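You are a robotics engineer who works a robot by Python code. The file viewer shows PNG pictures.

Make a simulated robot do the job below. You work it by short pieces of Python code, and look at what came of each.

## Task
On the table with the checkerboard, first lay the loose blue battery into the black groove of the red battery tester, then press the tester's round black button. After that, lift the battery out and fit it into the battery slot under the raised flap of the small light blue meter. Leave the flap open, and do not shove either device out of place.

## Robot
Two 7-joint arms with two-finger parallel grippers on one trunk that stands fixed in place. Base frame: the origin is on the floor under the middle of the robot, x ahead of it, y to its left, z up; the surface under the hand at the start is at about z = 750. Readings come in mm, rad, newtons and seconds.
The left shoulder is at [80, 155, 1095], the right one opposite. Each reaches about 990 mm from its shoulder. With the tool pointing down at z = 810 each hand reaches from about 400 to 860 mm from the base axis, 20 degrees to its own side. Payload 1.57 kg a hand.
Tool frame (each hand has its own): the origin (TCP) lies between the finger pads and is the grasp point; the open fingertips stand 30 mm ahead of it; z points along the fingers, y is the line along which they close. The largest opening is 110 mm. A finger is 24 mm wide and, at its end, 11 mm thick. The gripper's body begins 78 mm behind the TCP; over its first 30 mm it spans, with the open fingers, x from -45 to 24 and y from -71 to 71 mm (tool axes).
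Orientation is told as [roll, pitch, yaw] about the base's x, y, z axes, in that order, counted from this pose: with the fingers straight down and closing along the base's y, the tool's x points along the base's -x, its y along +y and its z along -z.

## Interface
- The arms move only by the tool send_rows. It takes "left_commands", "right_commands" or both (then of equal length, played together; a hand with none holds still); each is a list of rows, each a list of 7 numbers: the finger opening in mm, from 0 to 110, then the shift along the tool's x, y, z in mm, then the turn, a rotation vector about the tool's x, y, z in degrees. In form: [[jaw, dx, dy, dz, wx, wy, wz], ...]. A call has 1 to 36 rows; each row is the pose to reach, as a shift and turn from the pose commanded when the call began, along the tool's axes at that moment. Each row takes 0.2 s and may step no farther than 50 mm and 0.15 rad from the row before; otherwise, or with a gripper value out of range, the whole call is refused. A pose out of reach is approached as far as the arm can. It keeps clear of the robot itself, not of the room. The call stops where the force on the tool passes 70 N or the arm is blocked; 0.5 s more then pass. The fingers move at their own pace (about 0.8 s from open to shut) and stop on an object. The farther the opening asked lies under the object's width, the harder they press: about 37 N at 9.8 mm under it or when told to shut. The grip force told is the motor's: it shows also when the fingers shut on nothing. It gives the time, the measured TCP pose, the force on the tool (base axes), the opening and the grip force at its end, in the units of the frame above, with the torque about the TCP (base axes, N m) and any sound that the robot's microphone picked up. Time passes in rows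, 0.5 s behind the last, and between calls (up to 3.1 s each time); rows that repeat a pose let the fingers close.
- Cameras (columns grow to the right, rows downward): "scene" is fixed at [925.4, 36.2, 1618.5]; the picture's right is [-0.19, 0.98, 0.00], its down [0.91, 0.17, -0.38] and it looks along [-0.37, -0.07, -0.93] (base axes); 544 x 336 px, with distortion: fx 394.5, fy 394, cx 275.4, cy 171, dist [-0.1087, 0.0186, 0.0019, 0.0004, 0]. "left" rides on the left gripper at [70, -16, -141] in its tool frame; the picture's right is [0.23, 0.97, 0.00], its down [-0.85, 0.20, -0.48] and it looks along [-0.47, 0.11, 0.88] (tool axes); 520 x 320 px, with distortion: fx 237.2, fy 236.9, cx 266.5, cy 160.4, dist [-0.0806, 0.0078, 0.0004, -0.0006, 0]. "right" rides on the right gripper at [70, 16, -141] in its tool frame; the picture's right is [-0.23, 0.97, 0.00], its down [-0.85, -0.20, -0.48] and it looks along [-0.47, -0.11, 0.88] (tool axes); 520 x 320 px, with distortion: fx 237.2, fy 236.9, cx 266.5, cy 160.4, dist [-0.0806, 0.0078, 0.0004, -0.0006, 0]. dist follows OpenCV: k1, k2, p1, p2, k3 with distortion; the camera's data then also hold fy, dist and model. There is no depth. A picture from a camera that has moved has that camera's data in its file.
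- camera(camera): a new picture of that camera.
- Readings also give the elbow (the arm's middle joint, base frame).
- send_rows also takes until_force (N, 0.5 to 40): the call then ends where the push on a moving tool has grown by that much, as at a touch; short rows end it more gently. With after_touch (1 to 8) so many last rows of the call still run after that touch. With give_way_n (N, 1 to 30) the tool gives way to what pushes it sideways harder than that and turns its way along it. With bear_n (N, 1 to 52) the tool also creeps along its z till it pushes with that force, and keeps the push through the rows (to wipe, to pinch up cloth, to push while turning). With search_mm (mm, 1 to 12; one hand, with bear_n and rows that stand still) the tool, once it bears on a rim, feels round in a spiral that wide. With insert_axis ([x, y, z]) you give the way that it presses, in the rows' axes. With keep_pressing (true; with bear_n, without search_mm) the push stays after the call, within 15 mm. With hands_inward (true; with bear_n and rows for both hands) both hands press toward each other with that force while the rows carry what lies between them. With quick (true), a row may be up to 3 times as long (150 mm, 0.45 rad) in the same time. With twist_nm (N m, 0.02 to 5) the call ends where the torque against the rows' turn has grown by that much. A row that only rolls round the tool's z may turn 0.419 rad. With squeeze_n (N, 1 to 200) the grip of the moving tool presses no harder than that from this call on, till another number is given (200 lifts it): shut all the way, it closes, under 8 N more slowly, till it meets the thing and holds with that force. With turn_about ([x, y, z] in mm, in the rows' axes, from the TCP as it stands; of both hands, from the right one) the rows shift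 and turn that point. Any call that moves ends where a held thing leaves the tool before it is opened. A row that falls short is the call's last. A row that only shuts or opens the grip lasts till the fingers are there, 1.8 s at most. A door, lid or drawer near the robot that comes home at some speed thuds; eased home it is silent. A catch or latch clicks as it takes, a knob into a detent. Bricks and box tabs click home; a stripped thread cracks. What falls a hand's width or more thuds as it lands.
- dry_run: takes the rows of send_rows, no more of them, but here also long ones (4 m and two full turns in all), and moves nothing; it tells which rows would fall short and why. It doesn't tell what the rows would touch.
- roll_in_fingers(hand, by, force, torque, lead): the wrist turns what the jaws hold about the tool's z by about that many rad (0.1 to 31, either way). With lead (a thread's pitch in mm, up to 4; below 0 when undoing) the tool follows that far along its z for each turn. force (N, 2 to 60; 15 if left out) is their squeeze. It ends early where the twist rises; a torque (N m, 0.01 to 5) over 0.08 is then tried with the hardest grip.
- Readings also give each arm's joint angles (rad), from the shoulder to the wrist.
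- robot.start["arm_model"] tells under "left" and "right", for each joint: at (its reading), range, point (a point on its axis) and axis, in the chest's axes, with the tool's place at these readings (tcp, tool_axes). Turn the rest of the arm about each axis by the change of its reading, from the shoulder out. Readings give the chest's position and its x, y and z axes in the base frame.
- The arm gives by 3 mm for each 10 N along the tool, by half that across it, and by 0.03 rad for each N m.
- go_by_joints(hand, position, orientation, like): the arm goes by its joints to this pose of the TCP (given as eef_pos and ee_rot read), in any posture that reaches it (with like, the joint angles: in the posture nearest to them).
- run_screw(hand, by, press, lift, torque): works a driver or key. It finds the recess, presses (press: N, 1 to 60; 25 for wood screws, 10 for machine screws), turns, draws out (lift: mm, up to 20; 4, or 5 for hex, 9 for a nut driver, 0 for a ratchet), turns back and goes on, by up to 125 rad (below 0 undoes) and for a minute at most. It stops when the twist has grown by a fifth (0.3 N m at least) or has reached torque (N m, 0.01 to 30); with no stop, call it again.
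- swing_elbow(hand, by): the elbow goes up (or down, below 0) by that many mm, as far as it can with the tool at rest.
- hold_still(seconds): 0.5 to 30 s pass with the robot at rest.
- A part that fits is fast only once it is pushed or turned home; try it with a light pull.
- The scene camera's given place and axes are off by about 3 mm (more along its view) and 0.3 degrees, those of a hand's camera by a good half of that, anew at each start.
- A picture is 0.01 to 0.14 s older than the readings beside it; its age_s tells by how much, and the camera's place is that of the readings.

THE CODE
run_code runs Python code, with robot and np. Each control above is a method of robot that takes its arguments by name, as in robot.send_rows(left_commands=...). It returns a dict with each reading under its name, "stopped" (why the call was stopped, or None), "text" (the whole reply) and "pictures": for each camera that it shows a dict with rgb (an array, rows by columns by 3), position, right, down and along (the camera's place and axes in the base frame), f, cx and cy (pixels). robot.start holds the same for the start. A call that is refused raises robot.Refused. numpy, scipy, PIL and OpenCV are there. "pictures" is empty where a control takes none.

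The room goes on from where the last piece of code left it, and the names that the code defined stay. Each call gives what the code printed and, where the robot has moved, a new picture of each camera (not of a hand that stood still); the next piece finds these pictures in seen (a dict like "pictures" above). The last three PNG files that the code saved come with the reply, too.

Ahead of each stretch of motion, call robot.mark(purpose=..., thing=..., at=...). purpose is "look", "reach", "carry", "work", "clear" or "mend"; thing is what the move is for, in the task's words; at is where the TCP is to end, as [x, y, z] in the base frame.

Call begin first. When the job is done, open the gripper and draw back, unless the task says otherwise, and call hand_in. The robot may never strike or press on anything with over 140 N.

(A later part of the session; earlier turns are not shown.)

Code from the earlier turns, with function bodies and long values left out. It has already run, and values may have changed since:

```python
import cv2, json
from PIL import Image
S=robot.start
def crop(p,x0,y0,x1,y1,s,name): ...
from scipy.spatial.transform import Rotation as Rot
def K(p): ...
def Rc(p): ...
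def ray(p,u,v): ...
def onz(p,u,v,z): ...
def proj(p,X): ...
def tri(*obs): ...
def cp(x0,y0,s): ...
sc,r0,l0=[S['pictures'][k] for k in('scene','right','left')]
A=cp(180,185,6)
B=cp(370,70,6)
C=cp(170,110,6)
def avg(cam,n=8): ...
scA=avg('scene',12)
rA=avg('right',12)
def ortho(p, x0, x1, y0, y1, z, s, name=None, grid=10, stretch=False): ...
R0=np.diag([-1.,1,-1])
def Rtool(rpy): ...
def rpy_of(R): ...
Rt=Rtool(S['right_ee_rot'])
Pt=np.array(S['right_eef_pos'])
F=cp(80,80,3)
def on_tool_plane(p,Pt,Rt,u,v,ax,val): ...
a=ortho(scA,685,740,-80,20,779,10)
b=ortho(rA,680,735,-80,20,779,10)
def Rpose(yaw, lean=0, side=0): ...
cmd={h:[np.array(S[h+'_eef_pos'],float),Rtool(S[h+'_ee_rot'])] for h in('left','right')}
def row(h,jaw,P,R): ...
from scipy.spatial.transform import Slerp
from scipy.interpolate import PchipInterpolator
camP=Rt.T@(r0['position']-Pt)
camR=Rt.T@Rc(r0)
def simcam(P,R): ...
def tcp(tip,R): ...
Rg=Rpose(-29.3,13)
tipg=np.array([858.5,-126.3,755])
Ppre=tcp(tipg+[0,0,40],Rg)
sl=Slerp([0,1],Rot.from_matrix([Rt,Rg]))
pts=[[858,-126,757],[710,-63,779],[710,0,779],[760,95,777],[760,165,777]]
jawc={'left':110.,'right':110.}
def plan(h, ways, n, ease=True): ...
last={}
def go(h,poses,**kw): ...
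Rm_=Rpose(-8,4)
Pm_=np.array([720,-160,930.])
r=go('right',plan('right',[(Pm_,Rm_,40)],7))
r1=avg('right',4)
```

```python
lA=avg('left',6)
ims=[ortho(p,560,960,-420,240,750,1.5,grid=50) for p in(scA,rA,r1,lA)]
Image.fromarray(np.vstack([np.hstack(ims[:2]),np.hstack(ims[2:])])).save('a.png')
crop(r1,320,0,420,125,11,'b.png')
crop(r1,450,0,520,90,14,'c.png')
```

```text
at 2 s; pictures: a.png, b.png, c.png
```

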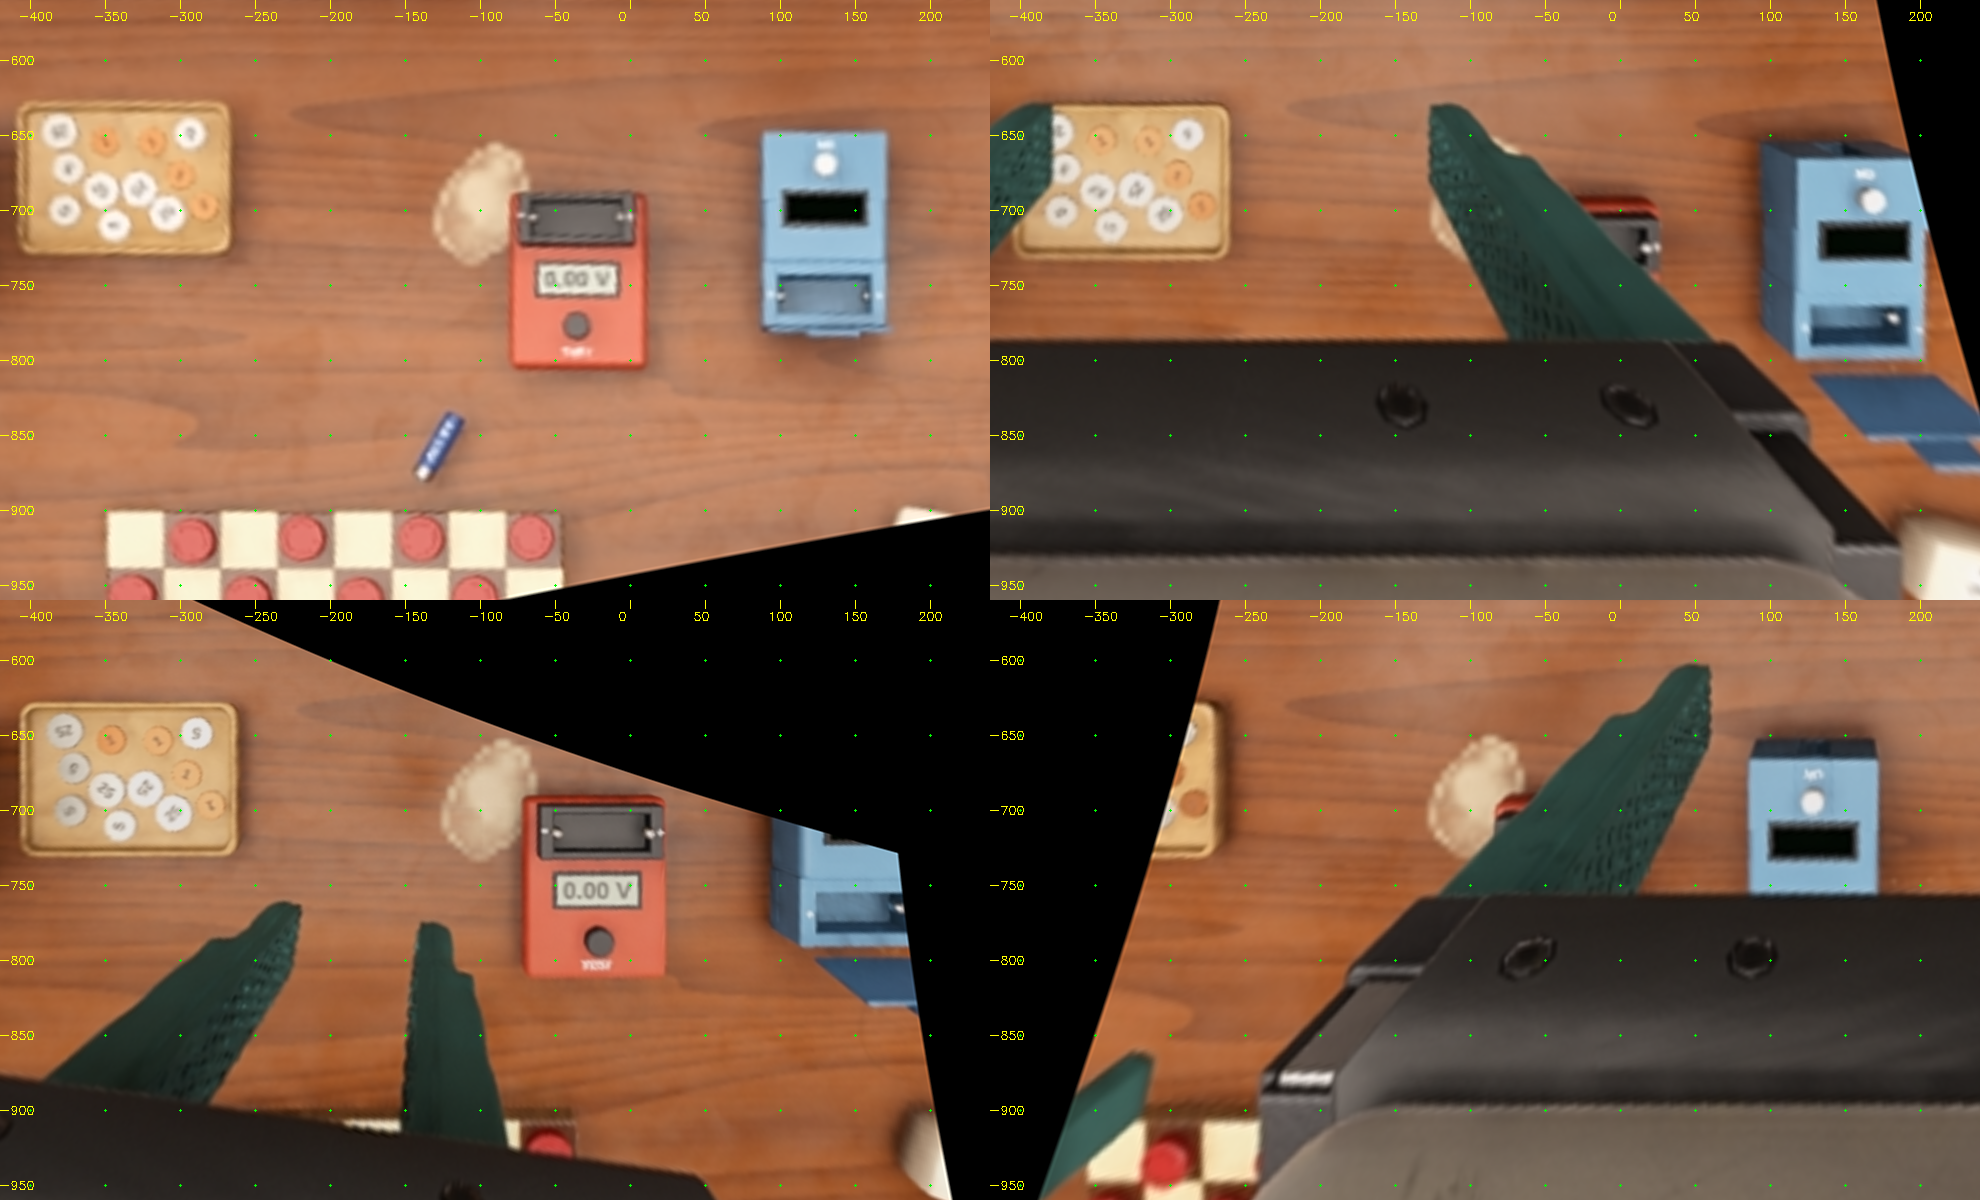

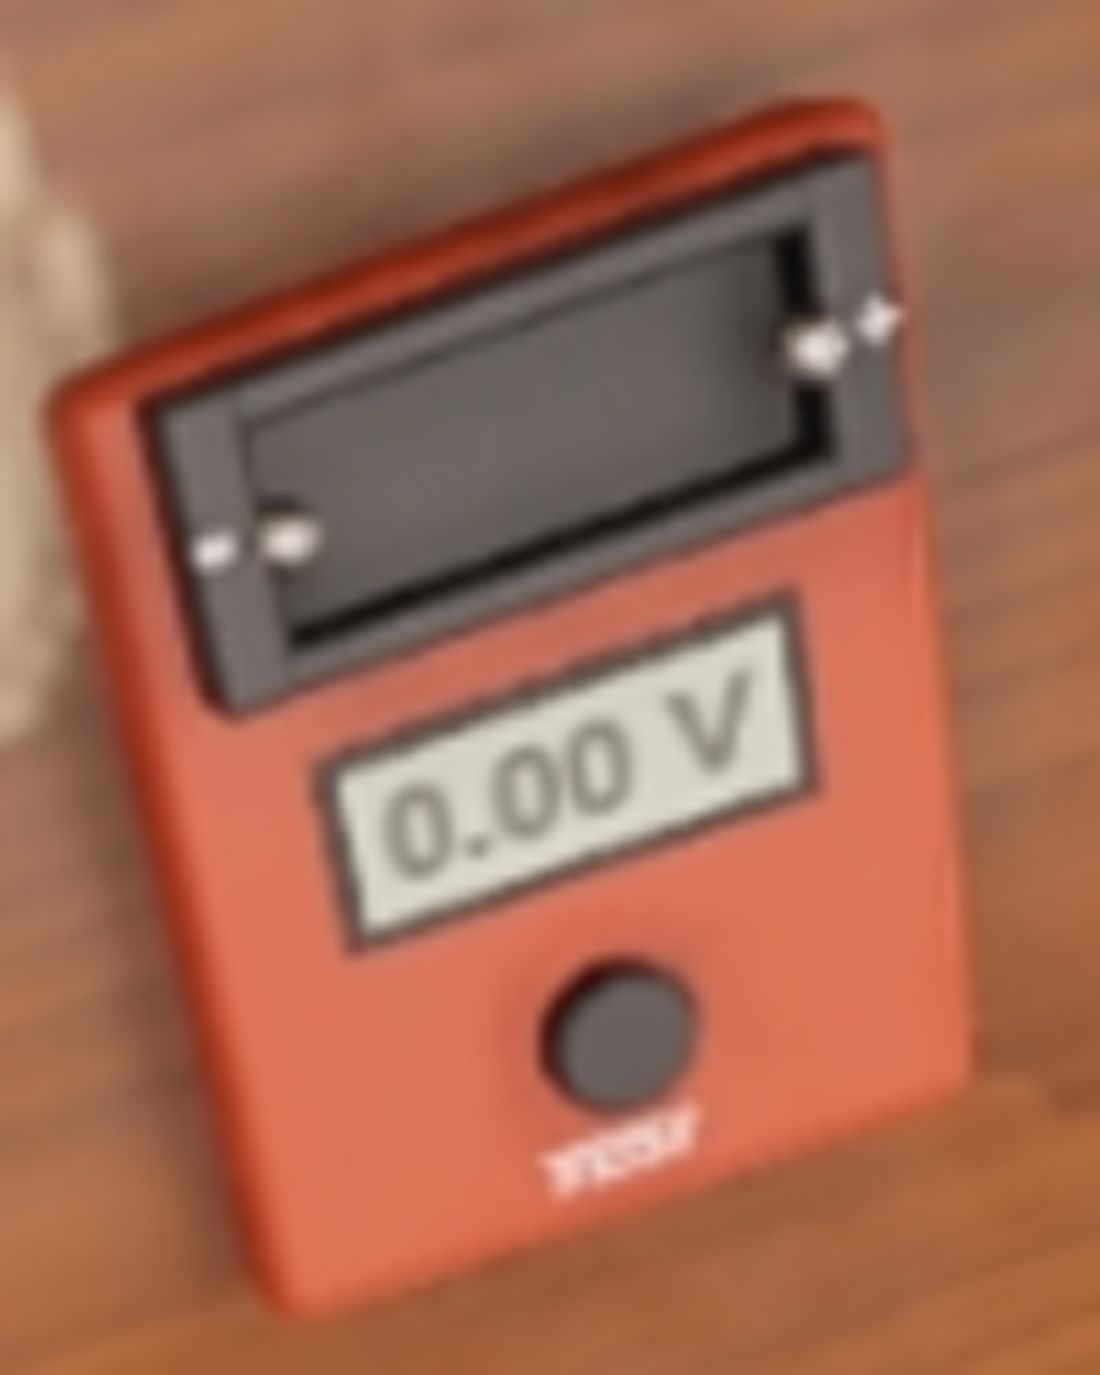

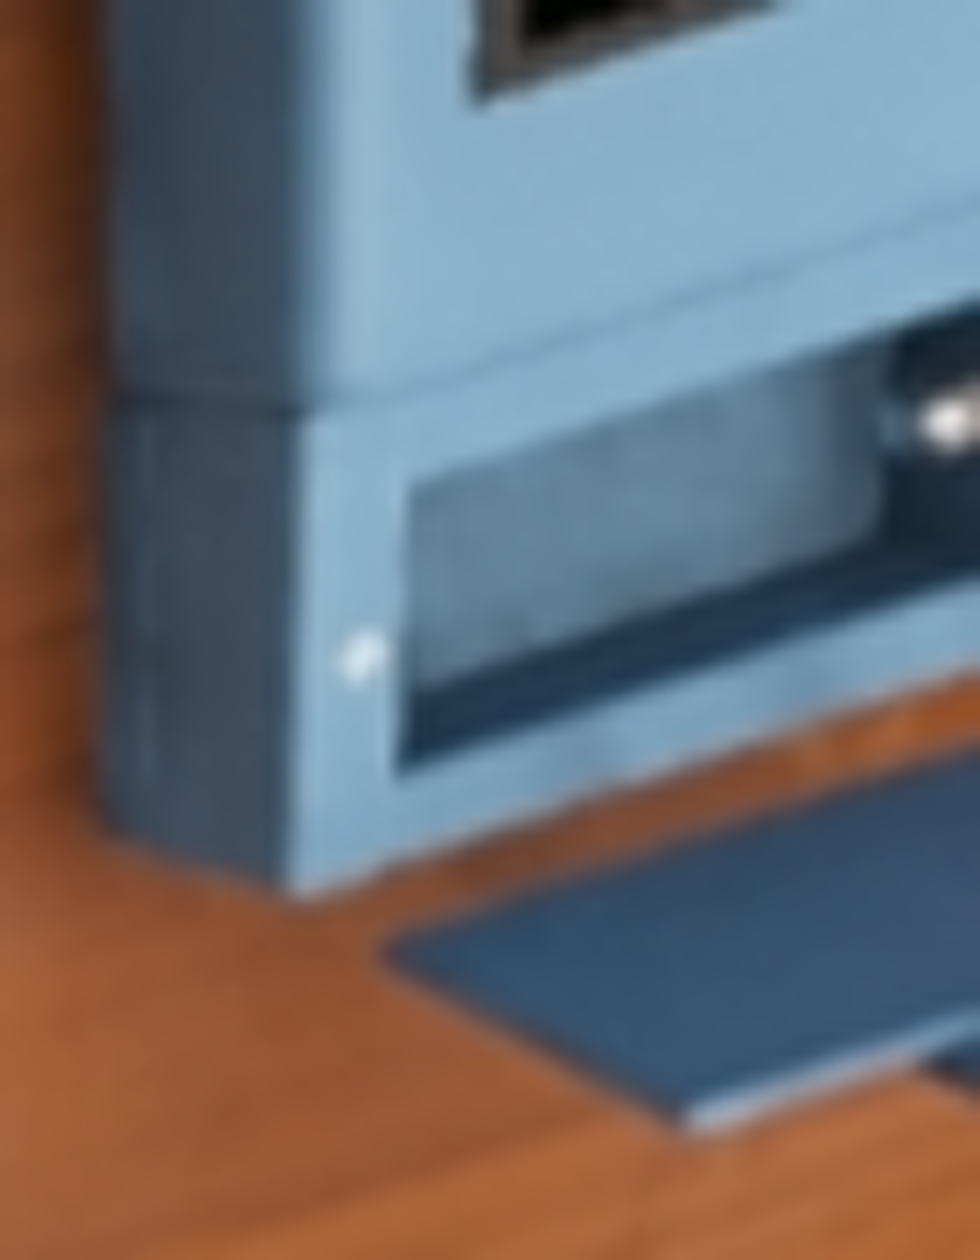

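```python
Rg=Rpose(-29.3,13); tipg=np.array([857,-123.5,755.5])
Ppre=tcp(tipg,Rg)-32*Rg[:,2]
r=go('right',plan('right',[(Ppre+[-35,-5,45],Rpose(-24,12),40),(Ppre,Rg,40)],8))
r2=avg('right',4); pose2=(np.array(r['right_eef_pos']),Rtool(r['right_ee_rot']))
print(r['right_joint angles'])
crop(r2,200,60,340,190,8,'a.png')
ortho(r2,810,920,-180,-70,757,8,'b.png')
```

```text
stopped None t 4.6 pos [ 846.5 -116.8  816.2] cmd [ 844.84 -116.67  815.91] rot [ -0.29 -13.01 -29.22] tip [ 852.32 -120.23  786.97] F [0.6, -0.1, 1.2] T [0.0, -0.02, -0.04] w 40.2 g 0.1
  > right joints allow a turn about the tool's z of: [2.618, -3.84]
[-0.155, 1.302, -0.213, 0.733, -0.11, 0.942, 0.667]
at 5 s; pictures: scene, right, a.png, b.png
```

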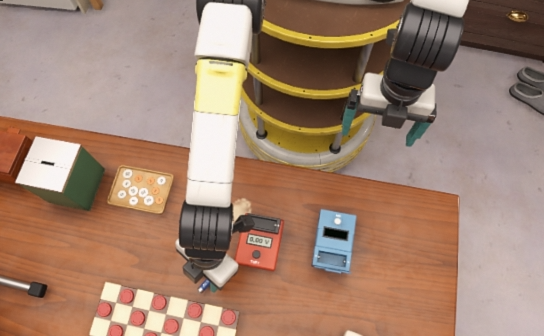

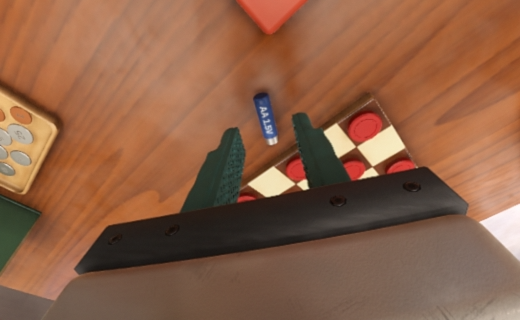

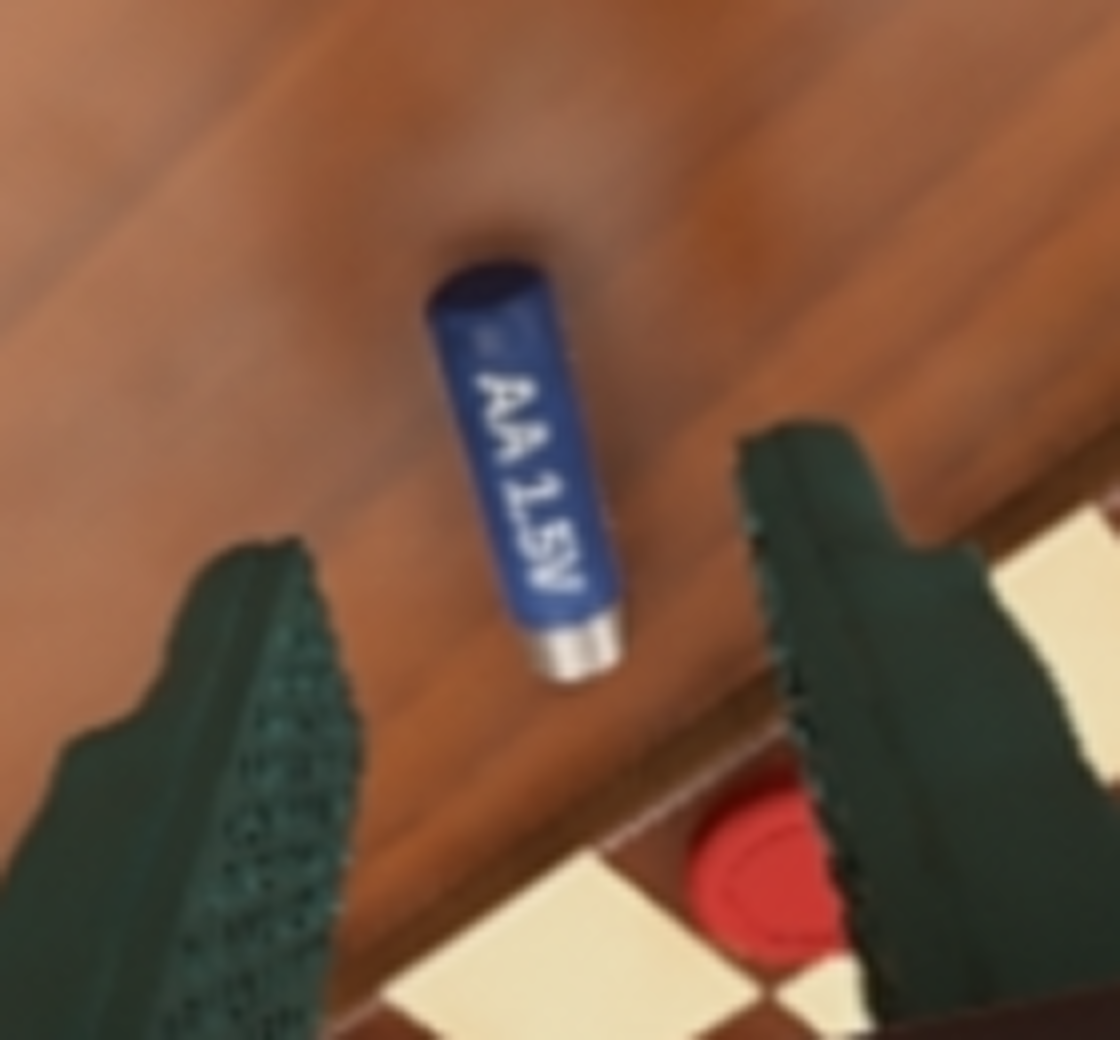

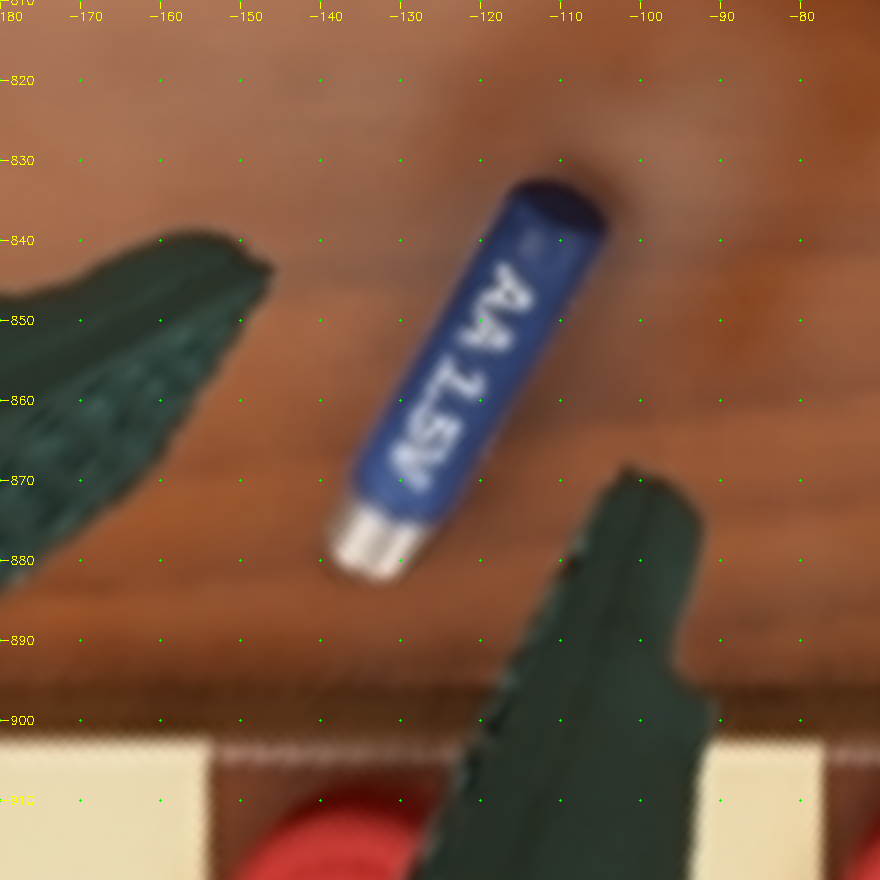

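```python
from scipy.optimize import least_squares
views={'sc':(scA,'sc'),'r0':(rA,'r'),'r1':(r1,'r'),'r2':(r2,'r'),'l0':(lA,'l')}
def match(ref,X,hx,hy,other,m=10,s=4):
    x,y,z=X
    a=ortho(views[ref][0],x-hx,x+hx,y-hy,y+hy,z,s,grid=0); b=ortho(views[other][0],x-hx-m,x+hx+m,y-hy-m,y+hy+m,z,s,grid=0)
    a=cv2.GaussianBlur(a.astype(np.float32),(0,0),2); b=cv2.GaussianBlur(b.astype(np.float32),(0,0),3)
    c=cv2.matchTemplate(b,a,cv2.TM_CCOEFF_NORMED); i,j=np.unravel_index(c.argmax(),c.shape)
    return proj(views[other][0],[x+i/s-m,y+j/s-m,z])[0],c.max(),(i/s-m,j/s-m)
def fromsc(x,y,z): return onz(scA,*proj(scA,[x,y,750])[0],z).round()
feats={'c1':(fromsc(649,-293,754),13,13,['r0','r1']),'c2':(fromsc(686,-340,754),14,26,['r0','r1']),'c3':(fromsc(710,-344,754),13,13,['r0','r1','r2']),
'c4':(fromsc(702,-309,754),14,14,['r0','r1','r2']),'c5':(fromsc(700,-377,754),12,12,['r0','r1','r2']),'c6':(fromsc(647,-380,754),13,13,['r1']),
'disp':(fromsc(746,-35,772),14,32,['r1']),'btn':(fromsc(776,-36,777),11,11,['r1']),'tplus':(fromsc(704,-3,779),8,9,['r0','r1']),'tminus':(fromsc(704,-69,779),8,9,['r1']),
'mdisp':(fromsc(699,130,778),15,32,['r0','l0']),'mbtn':(fromsc(669,130,782),10,12,['r0','l0']),'mplus':(fromsc(756,94,777),4,4,['r0','r1']),
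'k1':(fromsc(938,-121,760),7,7,['r2']),'k2':(fromsc(938,-83,760),7,7,['r2']),'k3':(fromsc(939,-159,760),6,6,['r2']),'k4':(fromsc(939,-311,760),7,7,['l0']),'k5':(fromsc(939,-273,760),7,7,['l0']),
'dump':(fromsc(700,-112,757),25,25,['r1','l0'])}
obs={}
for n,(X,hx,hy,vs) in feats.items():
    obs[n]={'sc':proj(scA,X)[0]}
    for v in vs:
        uv,c,d=match('sc',X,hx,hy,v); print(n,v,round(c,2),d)
        if c>.75 and max(map(abs,d))<9.5: obs[n][v]=uv
```

```text
c1 r0 0.96 (np.float64(-1.75), np.float64(4.5))
c1 r1 0.96 (np.float64(-1.25), np.float64(4.75))
c2 r0 0.95 (np.float64(-2.25), np.float64(4.0))
c2 r1 0.96 (np.float64(-1.5), np.float64(4.5))
c3 r0 0.96 (np.float64(-2.25), np.float64(4.0))
c3 r1 0.97 (np.float64(-1.5), np.float64(4.5))
c3 r2 0.39 (np.float64(8.25), np.float64(7.5))
c4 r0 0.94 (np.float64(-2.25), np.float64(4.25))
c4 r1 0.96 (np.float64(-1.75), np.float64(4.5))
c4 r2 0.69 (np.float64(-1.75), np.float64(3.0))
c5 r0 0.94 (np.float64(-1.75), np.float64(4.0))
c5 r1 0.87 (np.float64(-1.25), np.float64(4.75))
c5 r2 0.29 (np.float64(10.0), np.float64(-10.0))
c6 r1 0.94 (np.float64(-1.5), np.float64(4.5))
disp r1 0.97 (np.float64(-4.75), np.float64(3.75))
btn r1 0.87 (np.float64(-7.0), np.float64(2.25))
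tplus r0 0.82 (np.float64(-3.25), np.float64(4.5))
tplus r1 0.8 (np.float64(-2.75), np.float64(4.5))
tminus r1 0.61 (np.float64(-3.0), np.float64(5.0))
mdisp r0 0.99 (np.float64(-1.25), np.float64(8.25))
mdisp l0 0.99 (np.float64(-3.0), np.float64(3.0))
mbtn r0 0.87 (np.float64(0.0), np.float64(10.0))
mbtn l0 0.91 (np.float64(-1.25), np.float64(3.0))
mplus r0 0.89 (np.float64(-2.5), np.float64(6.25))
mplus r1 0.85 (np.float64(-2.5), np.float64(5.75))
k1 r2 0.44 (np.float64(-9.0), np.float64(8.5))
k2 r2 0.98 (np.float64(0.25), np.float64(4.75))
k3 r2 0.99 (np.float64(0.0), np.float64(4.0))
k4 l0 0.91 (np.float64(-2.25), np.float64(1.25))
k5 l0 0.97 (np.float64(-3.75), np.float64(2.25))
dump r1 1.0 (np.float64(-5.75), np.float64(3.5))
dump l0 0.97 (np.float64(-10.0), np.float64(6.0))
at 5 s; pictures: none, as the robot has not moved
```

```python
obs.pop('dump',None)
G=cp(200,60,8)
obs['k6']={'sc':proj(scA,[901.7,-157.3,757])[0],'r2':G(588,848)}
ftips=[(r2,pose2,G(298,538),1,-1,40.2),(r2,pose2,G(365,735),-1,-1,40.2),(r2,pose2,G(737,437),1,1,40.2),
 (rA,(Pt,Rt),F(343,171),1,-1,109.9),(rA,(Pt,Rt),F(373,245),-1,-1,109.9),(rA,(Pt,Rt),F(779,73),1,1,109.9),(rA,(Pt,Rt),F(785,160),-1,1,109.9)]
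for p,po,uv,sx,sy,w in ftips: print(w,on_tool_plane(p,*po,*uv,2,30))
def corr(p,e):
    q=dict(p); M=Rc(p); q['position']=np.array(p['position'])+M@e[:3]; M=M@Rot.from_rotvec(e[3:],degrees=True).as_matrix(); q['right'],q['down'],q['along']=M.T; return q
def BA(usetips=True):
    names=[n for n in obs if len(obs[n])>1]
    X0=np.array([tri(*[(views[v][0],*uv) for v,uv in obs[n].items()])[0] for n in names])
    def res(x):
        E={'sc':x[:6],'r':x[6:12],'l':x[12:18]}; hw,off=x[18:20]; X=x[20:].reshape(-1,3)
        V={v:corr(p,E[k]) for v,(p,k) in views.items()}; o=[]
        for n,P in zip(names,X):
            for v,uv in obs[n].items(): o+=list((proj(V[v],P)[0]-uv)/.3)
        if usetips:
          for p,po,uv,sx,sy,w in ftips: o+=list((proj(corr(p,E['r']),po[0]+po[1]@[sx*hw,sy*(w/2+off),30])[0]-uv)/.7)
        o+=list(E['sc']/[3,3,5,.3,.3,.3])+list(E['r']/[1.7,1.7,2.5,.17,.17,.17])+list(E['l']/[1.7,1.7,2.5,.17,.17,.17])+[(hw-11.5)/1,off/1]
        return np.array(o)
    s=least_squares(res,np.r_[np.zeros(18),11.5,0,X0.ravel()],loss='soft_l1')
    sd=np.sqrt(np.diag(np.linalg.inv(s.jac.T@s.jac))); x=s.x
    print('cost',s.cost,len(s.fun)-len(x),'\nsc',x[:6],'\nr',x[6:12],sd[6:12],'\nl',x[12:18],x[18:20])
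    for n,P,d in zip(names,x[20:].reshape(-1,3),sd[20:].reshape(-1,3)): print(n,P,d)
    return {'sc':x[:6],'r':x[6:12],'l':x[12:18]}
E=BA()
c2=corr(r2,E['r']);c1=corr(r1,E['r']);c0=corr(rA,E['r']);cs=corr(scA,E['sc']);cl=corr(lA,E['l'])
H=cp(450,0,14)
print('bat - end',tri((c2,*G(488,292)),(cs,*proj(scA,[837.6,-114.9,757])[0])))
print('meter bottom near',tri((cl,*C(256,150)),(c0,*B(584,135))))
print('meter bottom far',tri((c1,*H(98,828)),(c0,*B(533,513))))
print('meter top far',tri((c1,*H(285,905)),(c0,*B(586,554)),(cs,*A(792,478))))
for z in(755,757,759): print(z,onz(c2,*G(427,312),z),onz(c2,*G(548,276),z),onz(c2,*G(513,622),z),onz(c2,*G(622,590),z),onz(c2,*G(580,682),z+5.5))
```

```text
40.2 [ 12.01 -19.91  30.  ]
40.2 [ -9.86 -19.33  30.  ]
40.2 [12.27 22.94 30.  ]
109.9 [ 12.43 -56.07  30.  ]
109.9 [-10.37 -56.08  30.  ]
109.9 [12.57 57.78 30.  ]
109.9 [-10.92  57.2   30.  ]
cost 9.076944967908183 47 
sc [ 0.83 -1.78 -3.14 -0.06  0.15 -0.11] 
r [-0.32  0.73  1.36 -0.04 -0.19 -0.05] [0.56 0.54 1.74 0.12 0.12 0.12] 
l [-0.19  1.16  0.96 -0.07  0.05 -0.07] [11.39  1.21]
c1 [ 649.48 -288.52  753.13] [0.87 0.79 2.  ]
c2 [ 686.33 -336.25  752.57] [0.87 0.89 1.94]
c3 [ 710.41 -340.27  752.59] [0.89 0.91 1.94]
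c4 [ 702.21 -304.98  752.72] [0.88 0.83 1.94]
c5 [ 700.6  -373.11  752.93] [0.88 0.98 1.95]
c6 [ 647.22 -376.02  753.16] [0.9  1.68 2.65]
disp [748.81 -29.81 766.79] [1.09 0.75 2.48]
btn [778.55 -31.13 768.27] [1.14 0.73 2.4 ]
tplus [709.54   1.09 776.71] [1.04 0.74 2.31]
mdisp [704.74 130.74 778.35] [1.28 0.98 2.63]
mbtn [677.31 130.64 784.23] [1.28 1.02 2.87]
mplus [759.68  95.83 775.43] [1.2  0.98 2.49]
k2 [937.96 -79.04 760.1 ] [1.51 0.79 2.1 ]
k3 [ 938.9  -154.51  760.01] [1.4  1.05 1.96]
k4 [ 939.1  -304.38  760.21] [1.23 1.81 3.24]
k5 [ 939.08 -266.77  758.98] [1.27 1.63 3.15]
k6 [ 901.51 -154.32  758.85] [1.28 1.05 2.  ]
bat - end (array([ 837.19, -111.91,  755.94]), [0.2, 0.2])
meter bottom near (array([656.26,  91.8 , 747.67]), [0.14, 0.14])
meter bottom far (array([777.49,  90.42, 751.2 ]), [0.63, 0.63])
meter top far (array([780.08,  91.03, 774.79]), [0.45, 1.01, 0.57])
755 [ 834.84 -118.21  755.  ] [ 840.55 -106.25  755.  ] [ 870.6  -138.89  755.  ] [ 876.1  -126.54  755.  ] [ 879.48 -136.56  760.5 ]
757 [ 834.12 -117.51  757.  ] [ 839.77 -105.68  757.  ] [ 869.49 -137.96  757.  ] [ 874.93 -125.75  757.  ] [ 878.24 -135.63  762.5 ]
759 [ 833.4  -116.81  759.  ] [ 838.98 -105.11  759.  ] [ 868.38 -137.03  759.  ] [ 873.76 -124.96  759.  ] [ 876.99 -134.7   764.5 ]
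at 5 s; pictures: none, as the robot has not moved
```

```python
Rg=Rpose(-30,12.5); tipg=np.array([858.4,-124.1,754.7])
err=np.array(r['right_eef_pos'])-cmd['right'][0]
Pg=tcp(tipg,Rg)-err*.7
robot.mark(purpose='reach',thing='loose blue battery',at=Pg.round().tolist())
r=go('right',plan('right',[(Pg,Rg,26)],5))
r3=avg('right',3); pose3=(np.array(r['right_eef_pos']),Rtool(r['right_ee_rot']))
crop(r3,210,80,330,190,9,'a.png')
```

```text
stopped None t 6.9 pos [ 852.2 -119.5  782.9] cmd [ 851.61 -120.77  783.79] rot [ -0.17 -12.49 -30.08] tip [ 857.77 -122.83  753.61] F [-0.4, -0.1, -0.2] T [-0.01, 0.01, 0.05] w 24.9 g 0.1
  > right joints allow a turn about the tool's z of: [2.443, -3.84]
at 7 s; pictures: scene, right, a.png
```

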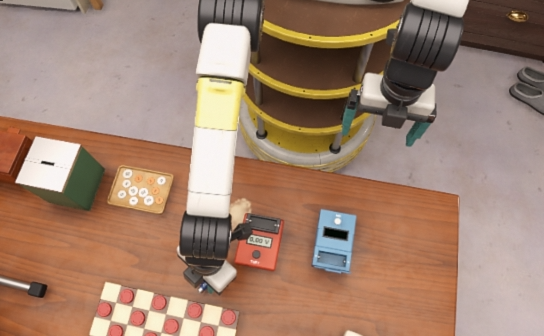

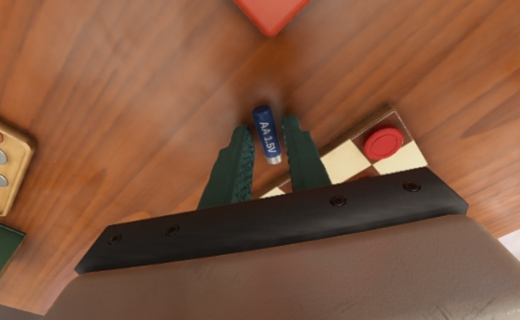

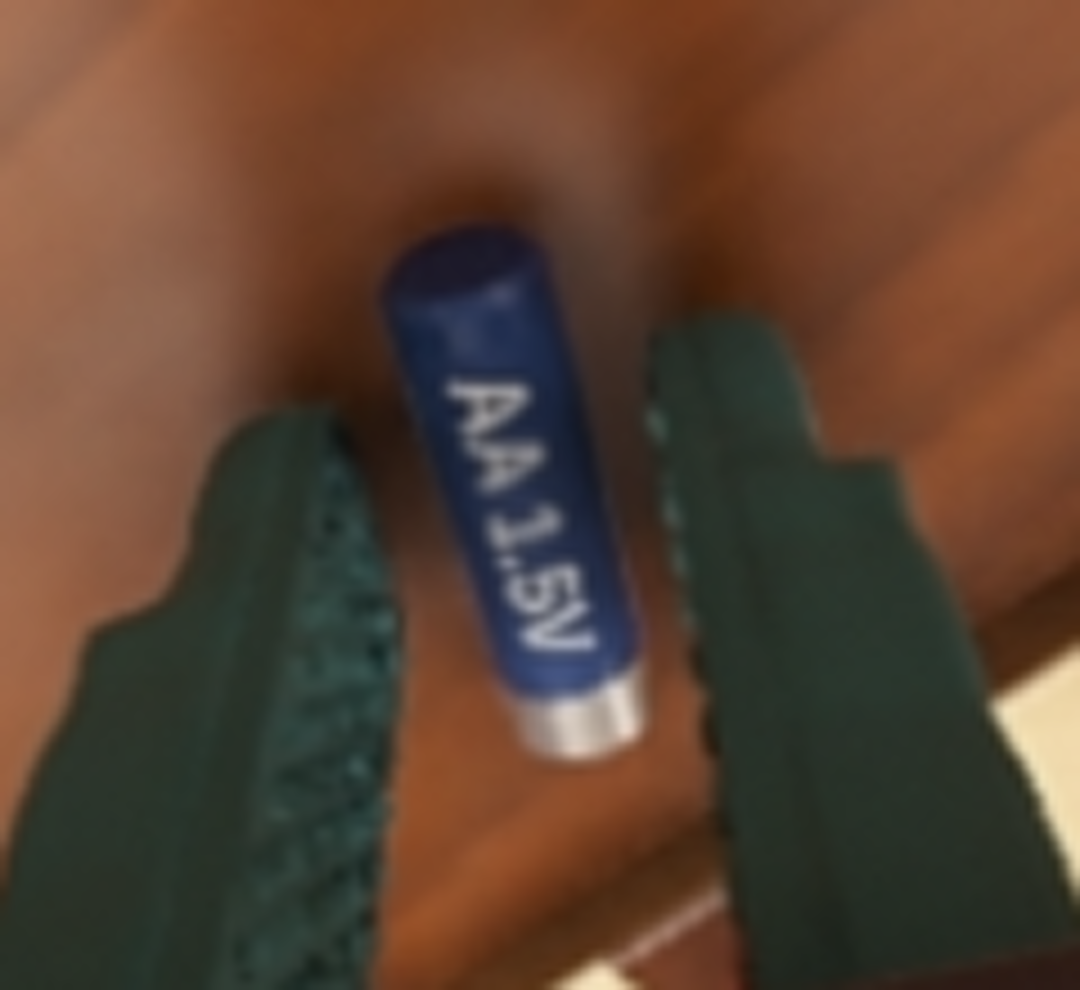

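```python
c3=corr(r3,E['r']); J=cp(210,80,9)
def ncc(a,b):
    a=a.astype(float);b=b.astype(float);a=a-a.mean((0,1));b=b-b.mean((0,1));return (a*b).sum()/np.sqrt((a*a).sum()*(b*b).sum())
for z in np.arange(759,769):
    cc=onz(c3,*J(520,515),z)
    print(z,round(ncc(*[ortho(c,cc[0]-11,cc[0]+11,cc[1]-7,cc[1]+7,z,4,grid=0) for c in(c2,c3)]),3))
print(tri((c2,*G(488,292)),(c3,*J(466,274))))
for z in(755,757,759):
    a,b=onz(c3,*J(381,298),z),onz(c3,*J(548,252),z);print(z,a,b,np.linalg.norm(a-b))
```

```text
759 0.885
760 0.886
761 0.884
762 0.881
763 0.875
764 0.867
765 0.857
766 0.845
767 0.83
768 0.814
(array([ 838.31, -112.13,  753.89]), [0.39, 0.39])
755 [ 834.97 -117.82  755.  ] [ 841.28 -105.52  755.  ] 13.83081161270838
757 [ 834.19 -117.01  757.  ] [ 840.41 -104.87  757.  ] 13.647664637040373
759 [ 833.4 -116.2  759. ] [ 839.55 -104.22  759.  ] 13.464517661372401
at 7 s; pictures: none, as the robot has not moved
```

```python
P_,R_=cmd['right']
r=go('right',[(P_,R_,0)],squeeze_n=15)
r4=avg('right',3); pose4=(np.array(r['right_eef_pos']),Rtool(r['right_ee_rot']))
crop(r4,210,80,330,190,9,'a.png')
```

```text
stopped None t 8.5 pos [ 852.5 -119.7  782.7] cmd [ 851.61 -120.77  783.79] rot [ -0.17 -12.55 -30.08] tip [ 858.09 -123.04  753.42] F [-0.1, 0.1, -0.1] T [-0.02, 0.0, 0.0] w 13.0 g 11.6
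  > right joints allow a turn about the tool's z of: [2.443, -3.84]
at 9 s; pictures: scene, right, a.png
```

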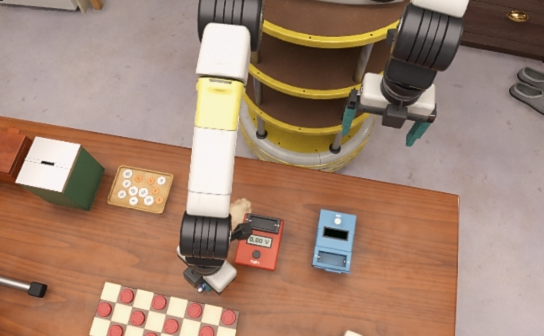

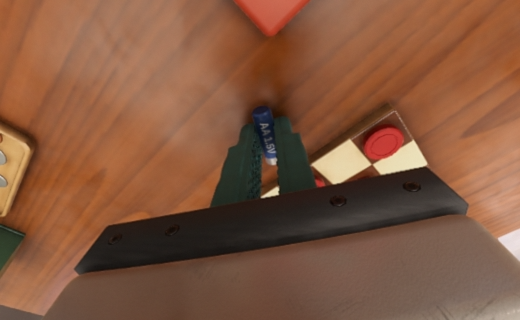

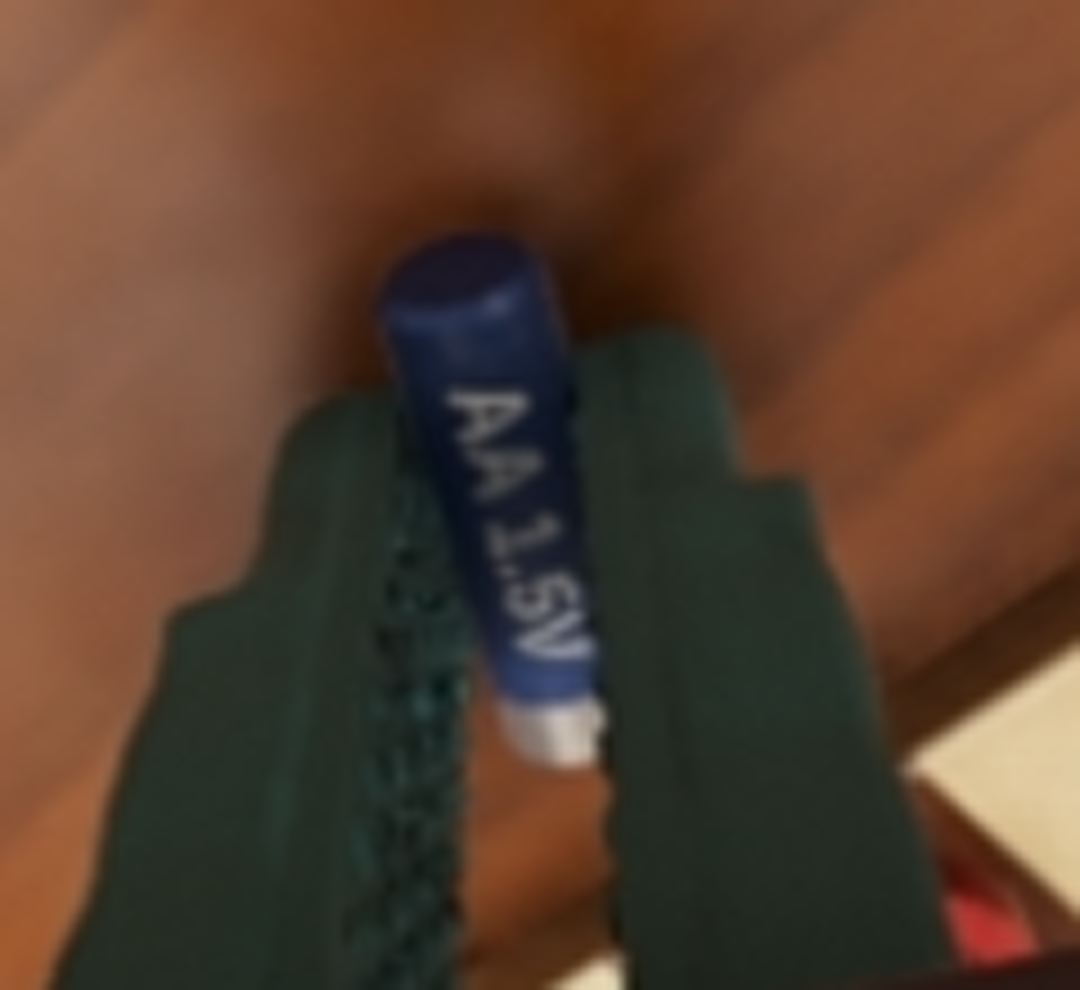

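```python
a=ortho(cs,685,740,-80,20,776,10); b=ortho(c1,685,740,-80,20,776,10)
Image.fromarray(np.vstack([a,b])).save('a.png')
RT=Rpose(90,12.5); tipT=np.array([709.7,-31,776.])
ways=[(cmd['right'][0]+[-12,4,36],Rpose(-27,12.5),0),(tcp([775,-70,822],Rpose(40,12.5)),Rpose(40,12.5),0),(tcp(tipT+[0,0,28],RT),RT,0)]
ps=plan('right',ways,22)
print(robot.dry_run(right_commands=[row('right',j,P,R) for P,R,j in ps])['text'])
for yaw in(-90,90):
    R=Rpose(yaw,0); print(robot.dry_run(right_commands=[row('right',0,tcp([760,130,800],R),R),row('right',0,tcp([760,130,776],R),R)])['text'])
```

```text
every row is in reach
every row is in reach
every row is in reach
at 9 s; pictures: scene, a.png
```

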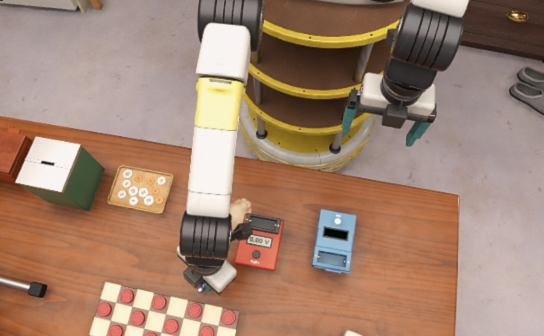

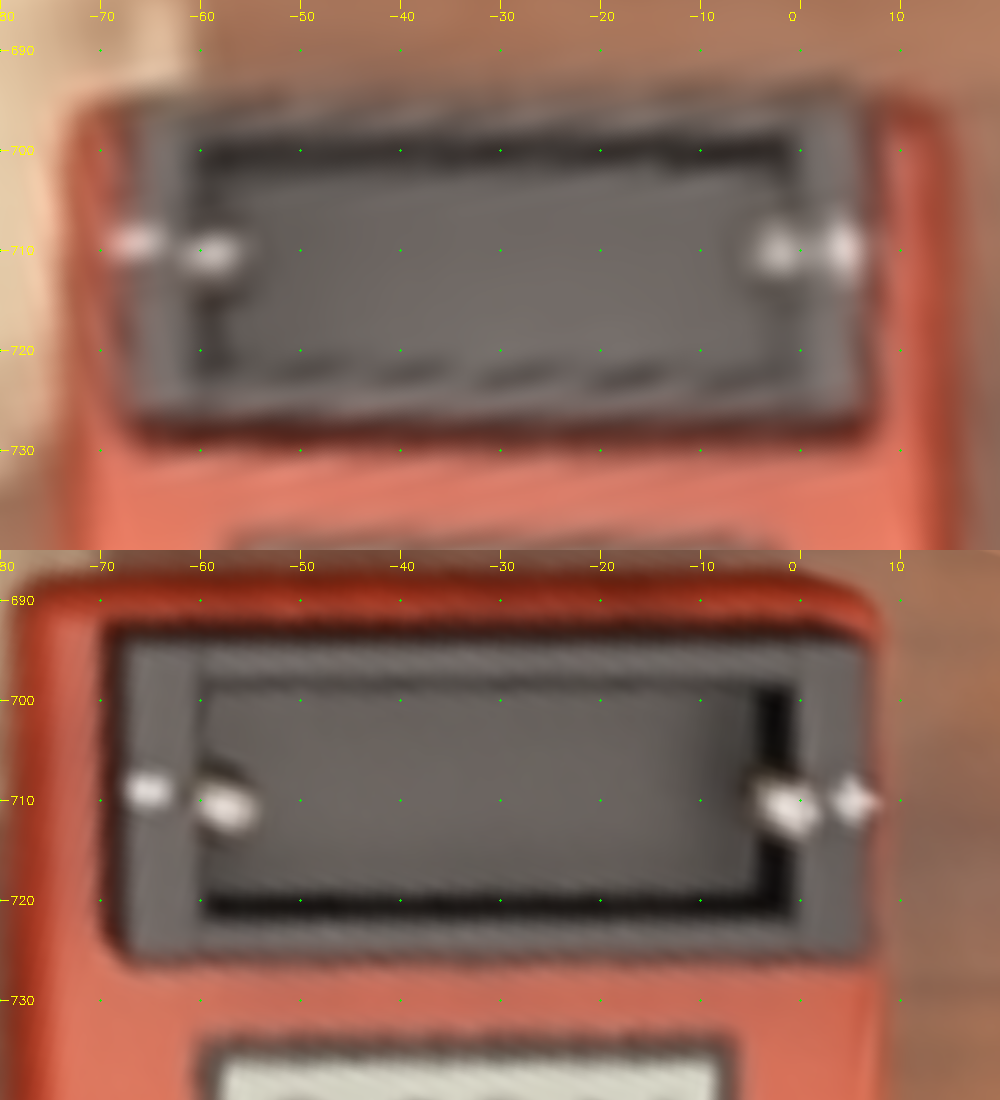

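```python
c4=corr(r4,E['r']); tip4=pose4[0]+30*pose4[1][:,2]; fw=np.array([np.cos(np.radians(-30)),np.sin(np.radians(-30)),0]); lf=np.cross([0,0,1],fw)
for z in(755,757):
    a=onz(c4,*J(465,281),z)-tip4; b=onz(c4,*J(568,768),z+6.3)-tip4; print(z,a@fw,a@lf,b@fw,b@lf)
tipT=np.array([710.2,-31.8,776.5])
robot.mark(purpose='carry',thing='blue battery to the black groove of the red battery tester',at=tcp(tipT+[0,0,2],RT).round().tolist())
ways[2]=(tcp(tipT+[0,0,20],RT),RT,0)
r=go('right',plan('right',ways,22))
r5=avg('right',4); pose5=(np.array(r['right_eef_pos']),Rtool(r['right_ee_rot'])); c5=corr(r5,E['r'])
crop(r5,210,80,330,190,9,'a.png')
ortho(c5,670,800,-90,30,776,8,'b.png')
s5=avg('scene',4); crop(s5,225,190,305,270,12,'c.png')
```

```text
755 -22.24790749691675 -0.1370153515386488 25.17129749312248 -2.3681964468136076
757 -23.339033257831236 0.0798828809708366 23.375481891386638 -2.110914673541165
stopped None t 13.8 pos [709.6 -37.5 825.6] cmd [710.2  -38.29 825.79] rot [  0.29 -12.38  90.01] tip [709.45 -31.07 796.3 ] F [-0.4, 0.5, 0.2] T [0.04, -0.01, 0.0] w 12.9 g 14.6
  > right joints allow a turn about the tool's z of: [5.061, -2.094]
at 14 s; pictures: scene, right, a.png, b.png, c.png
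```

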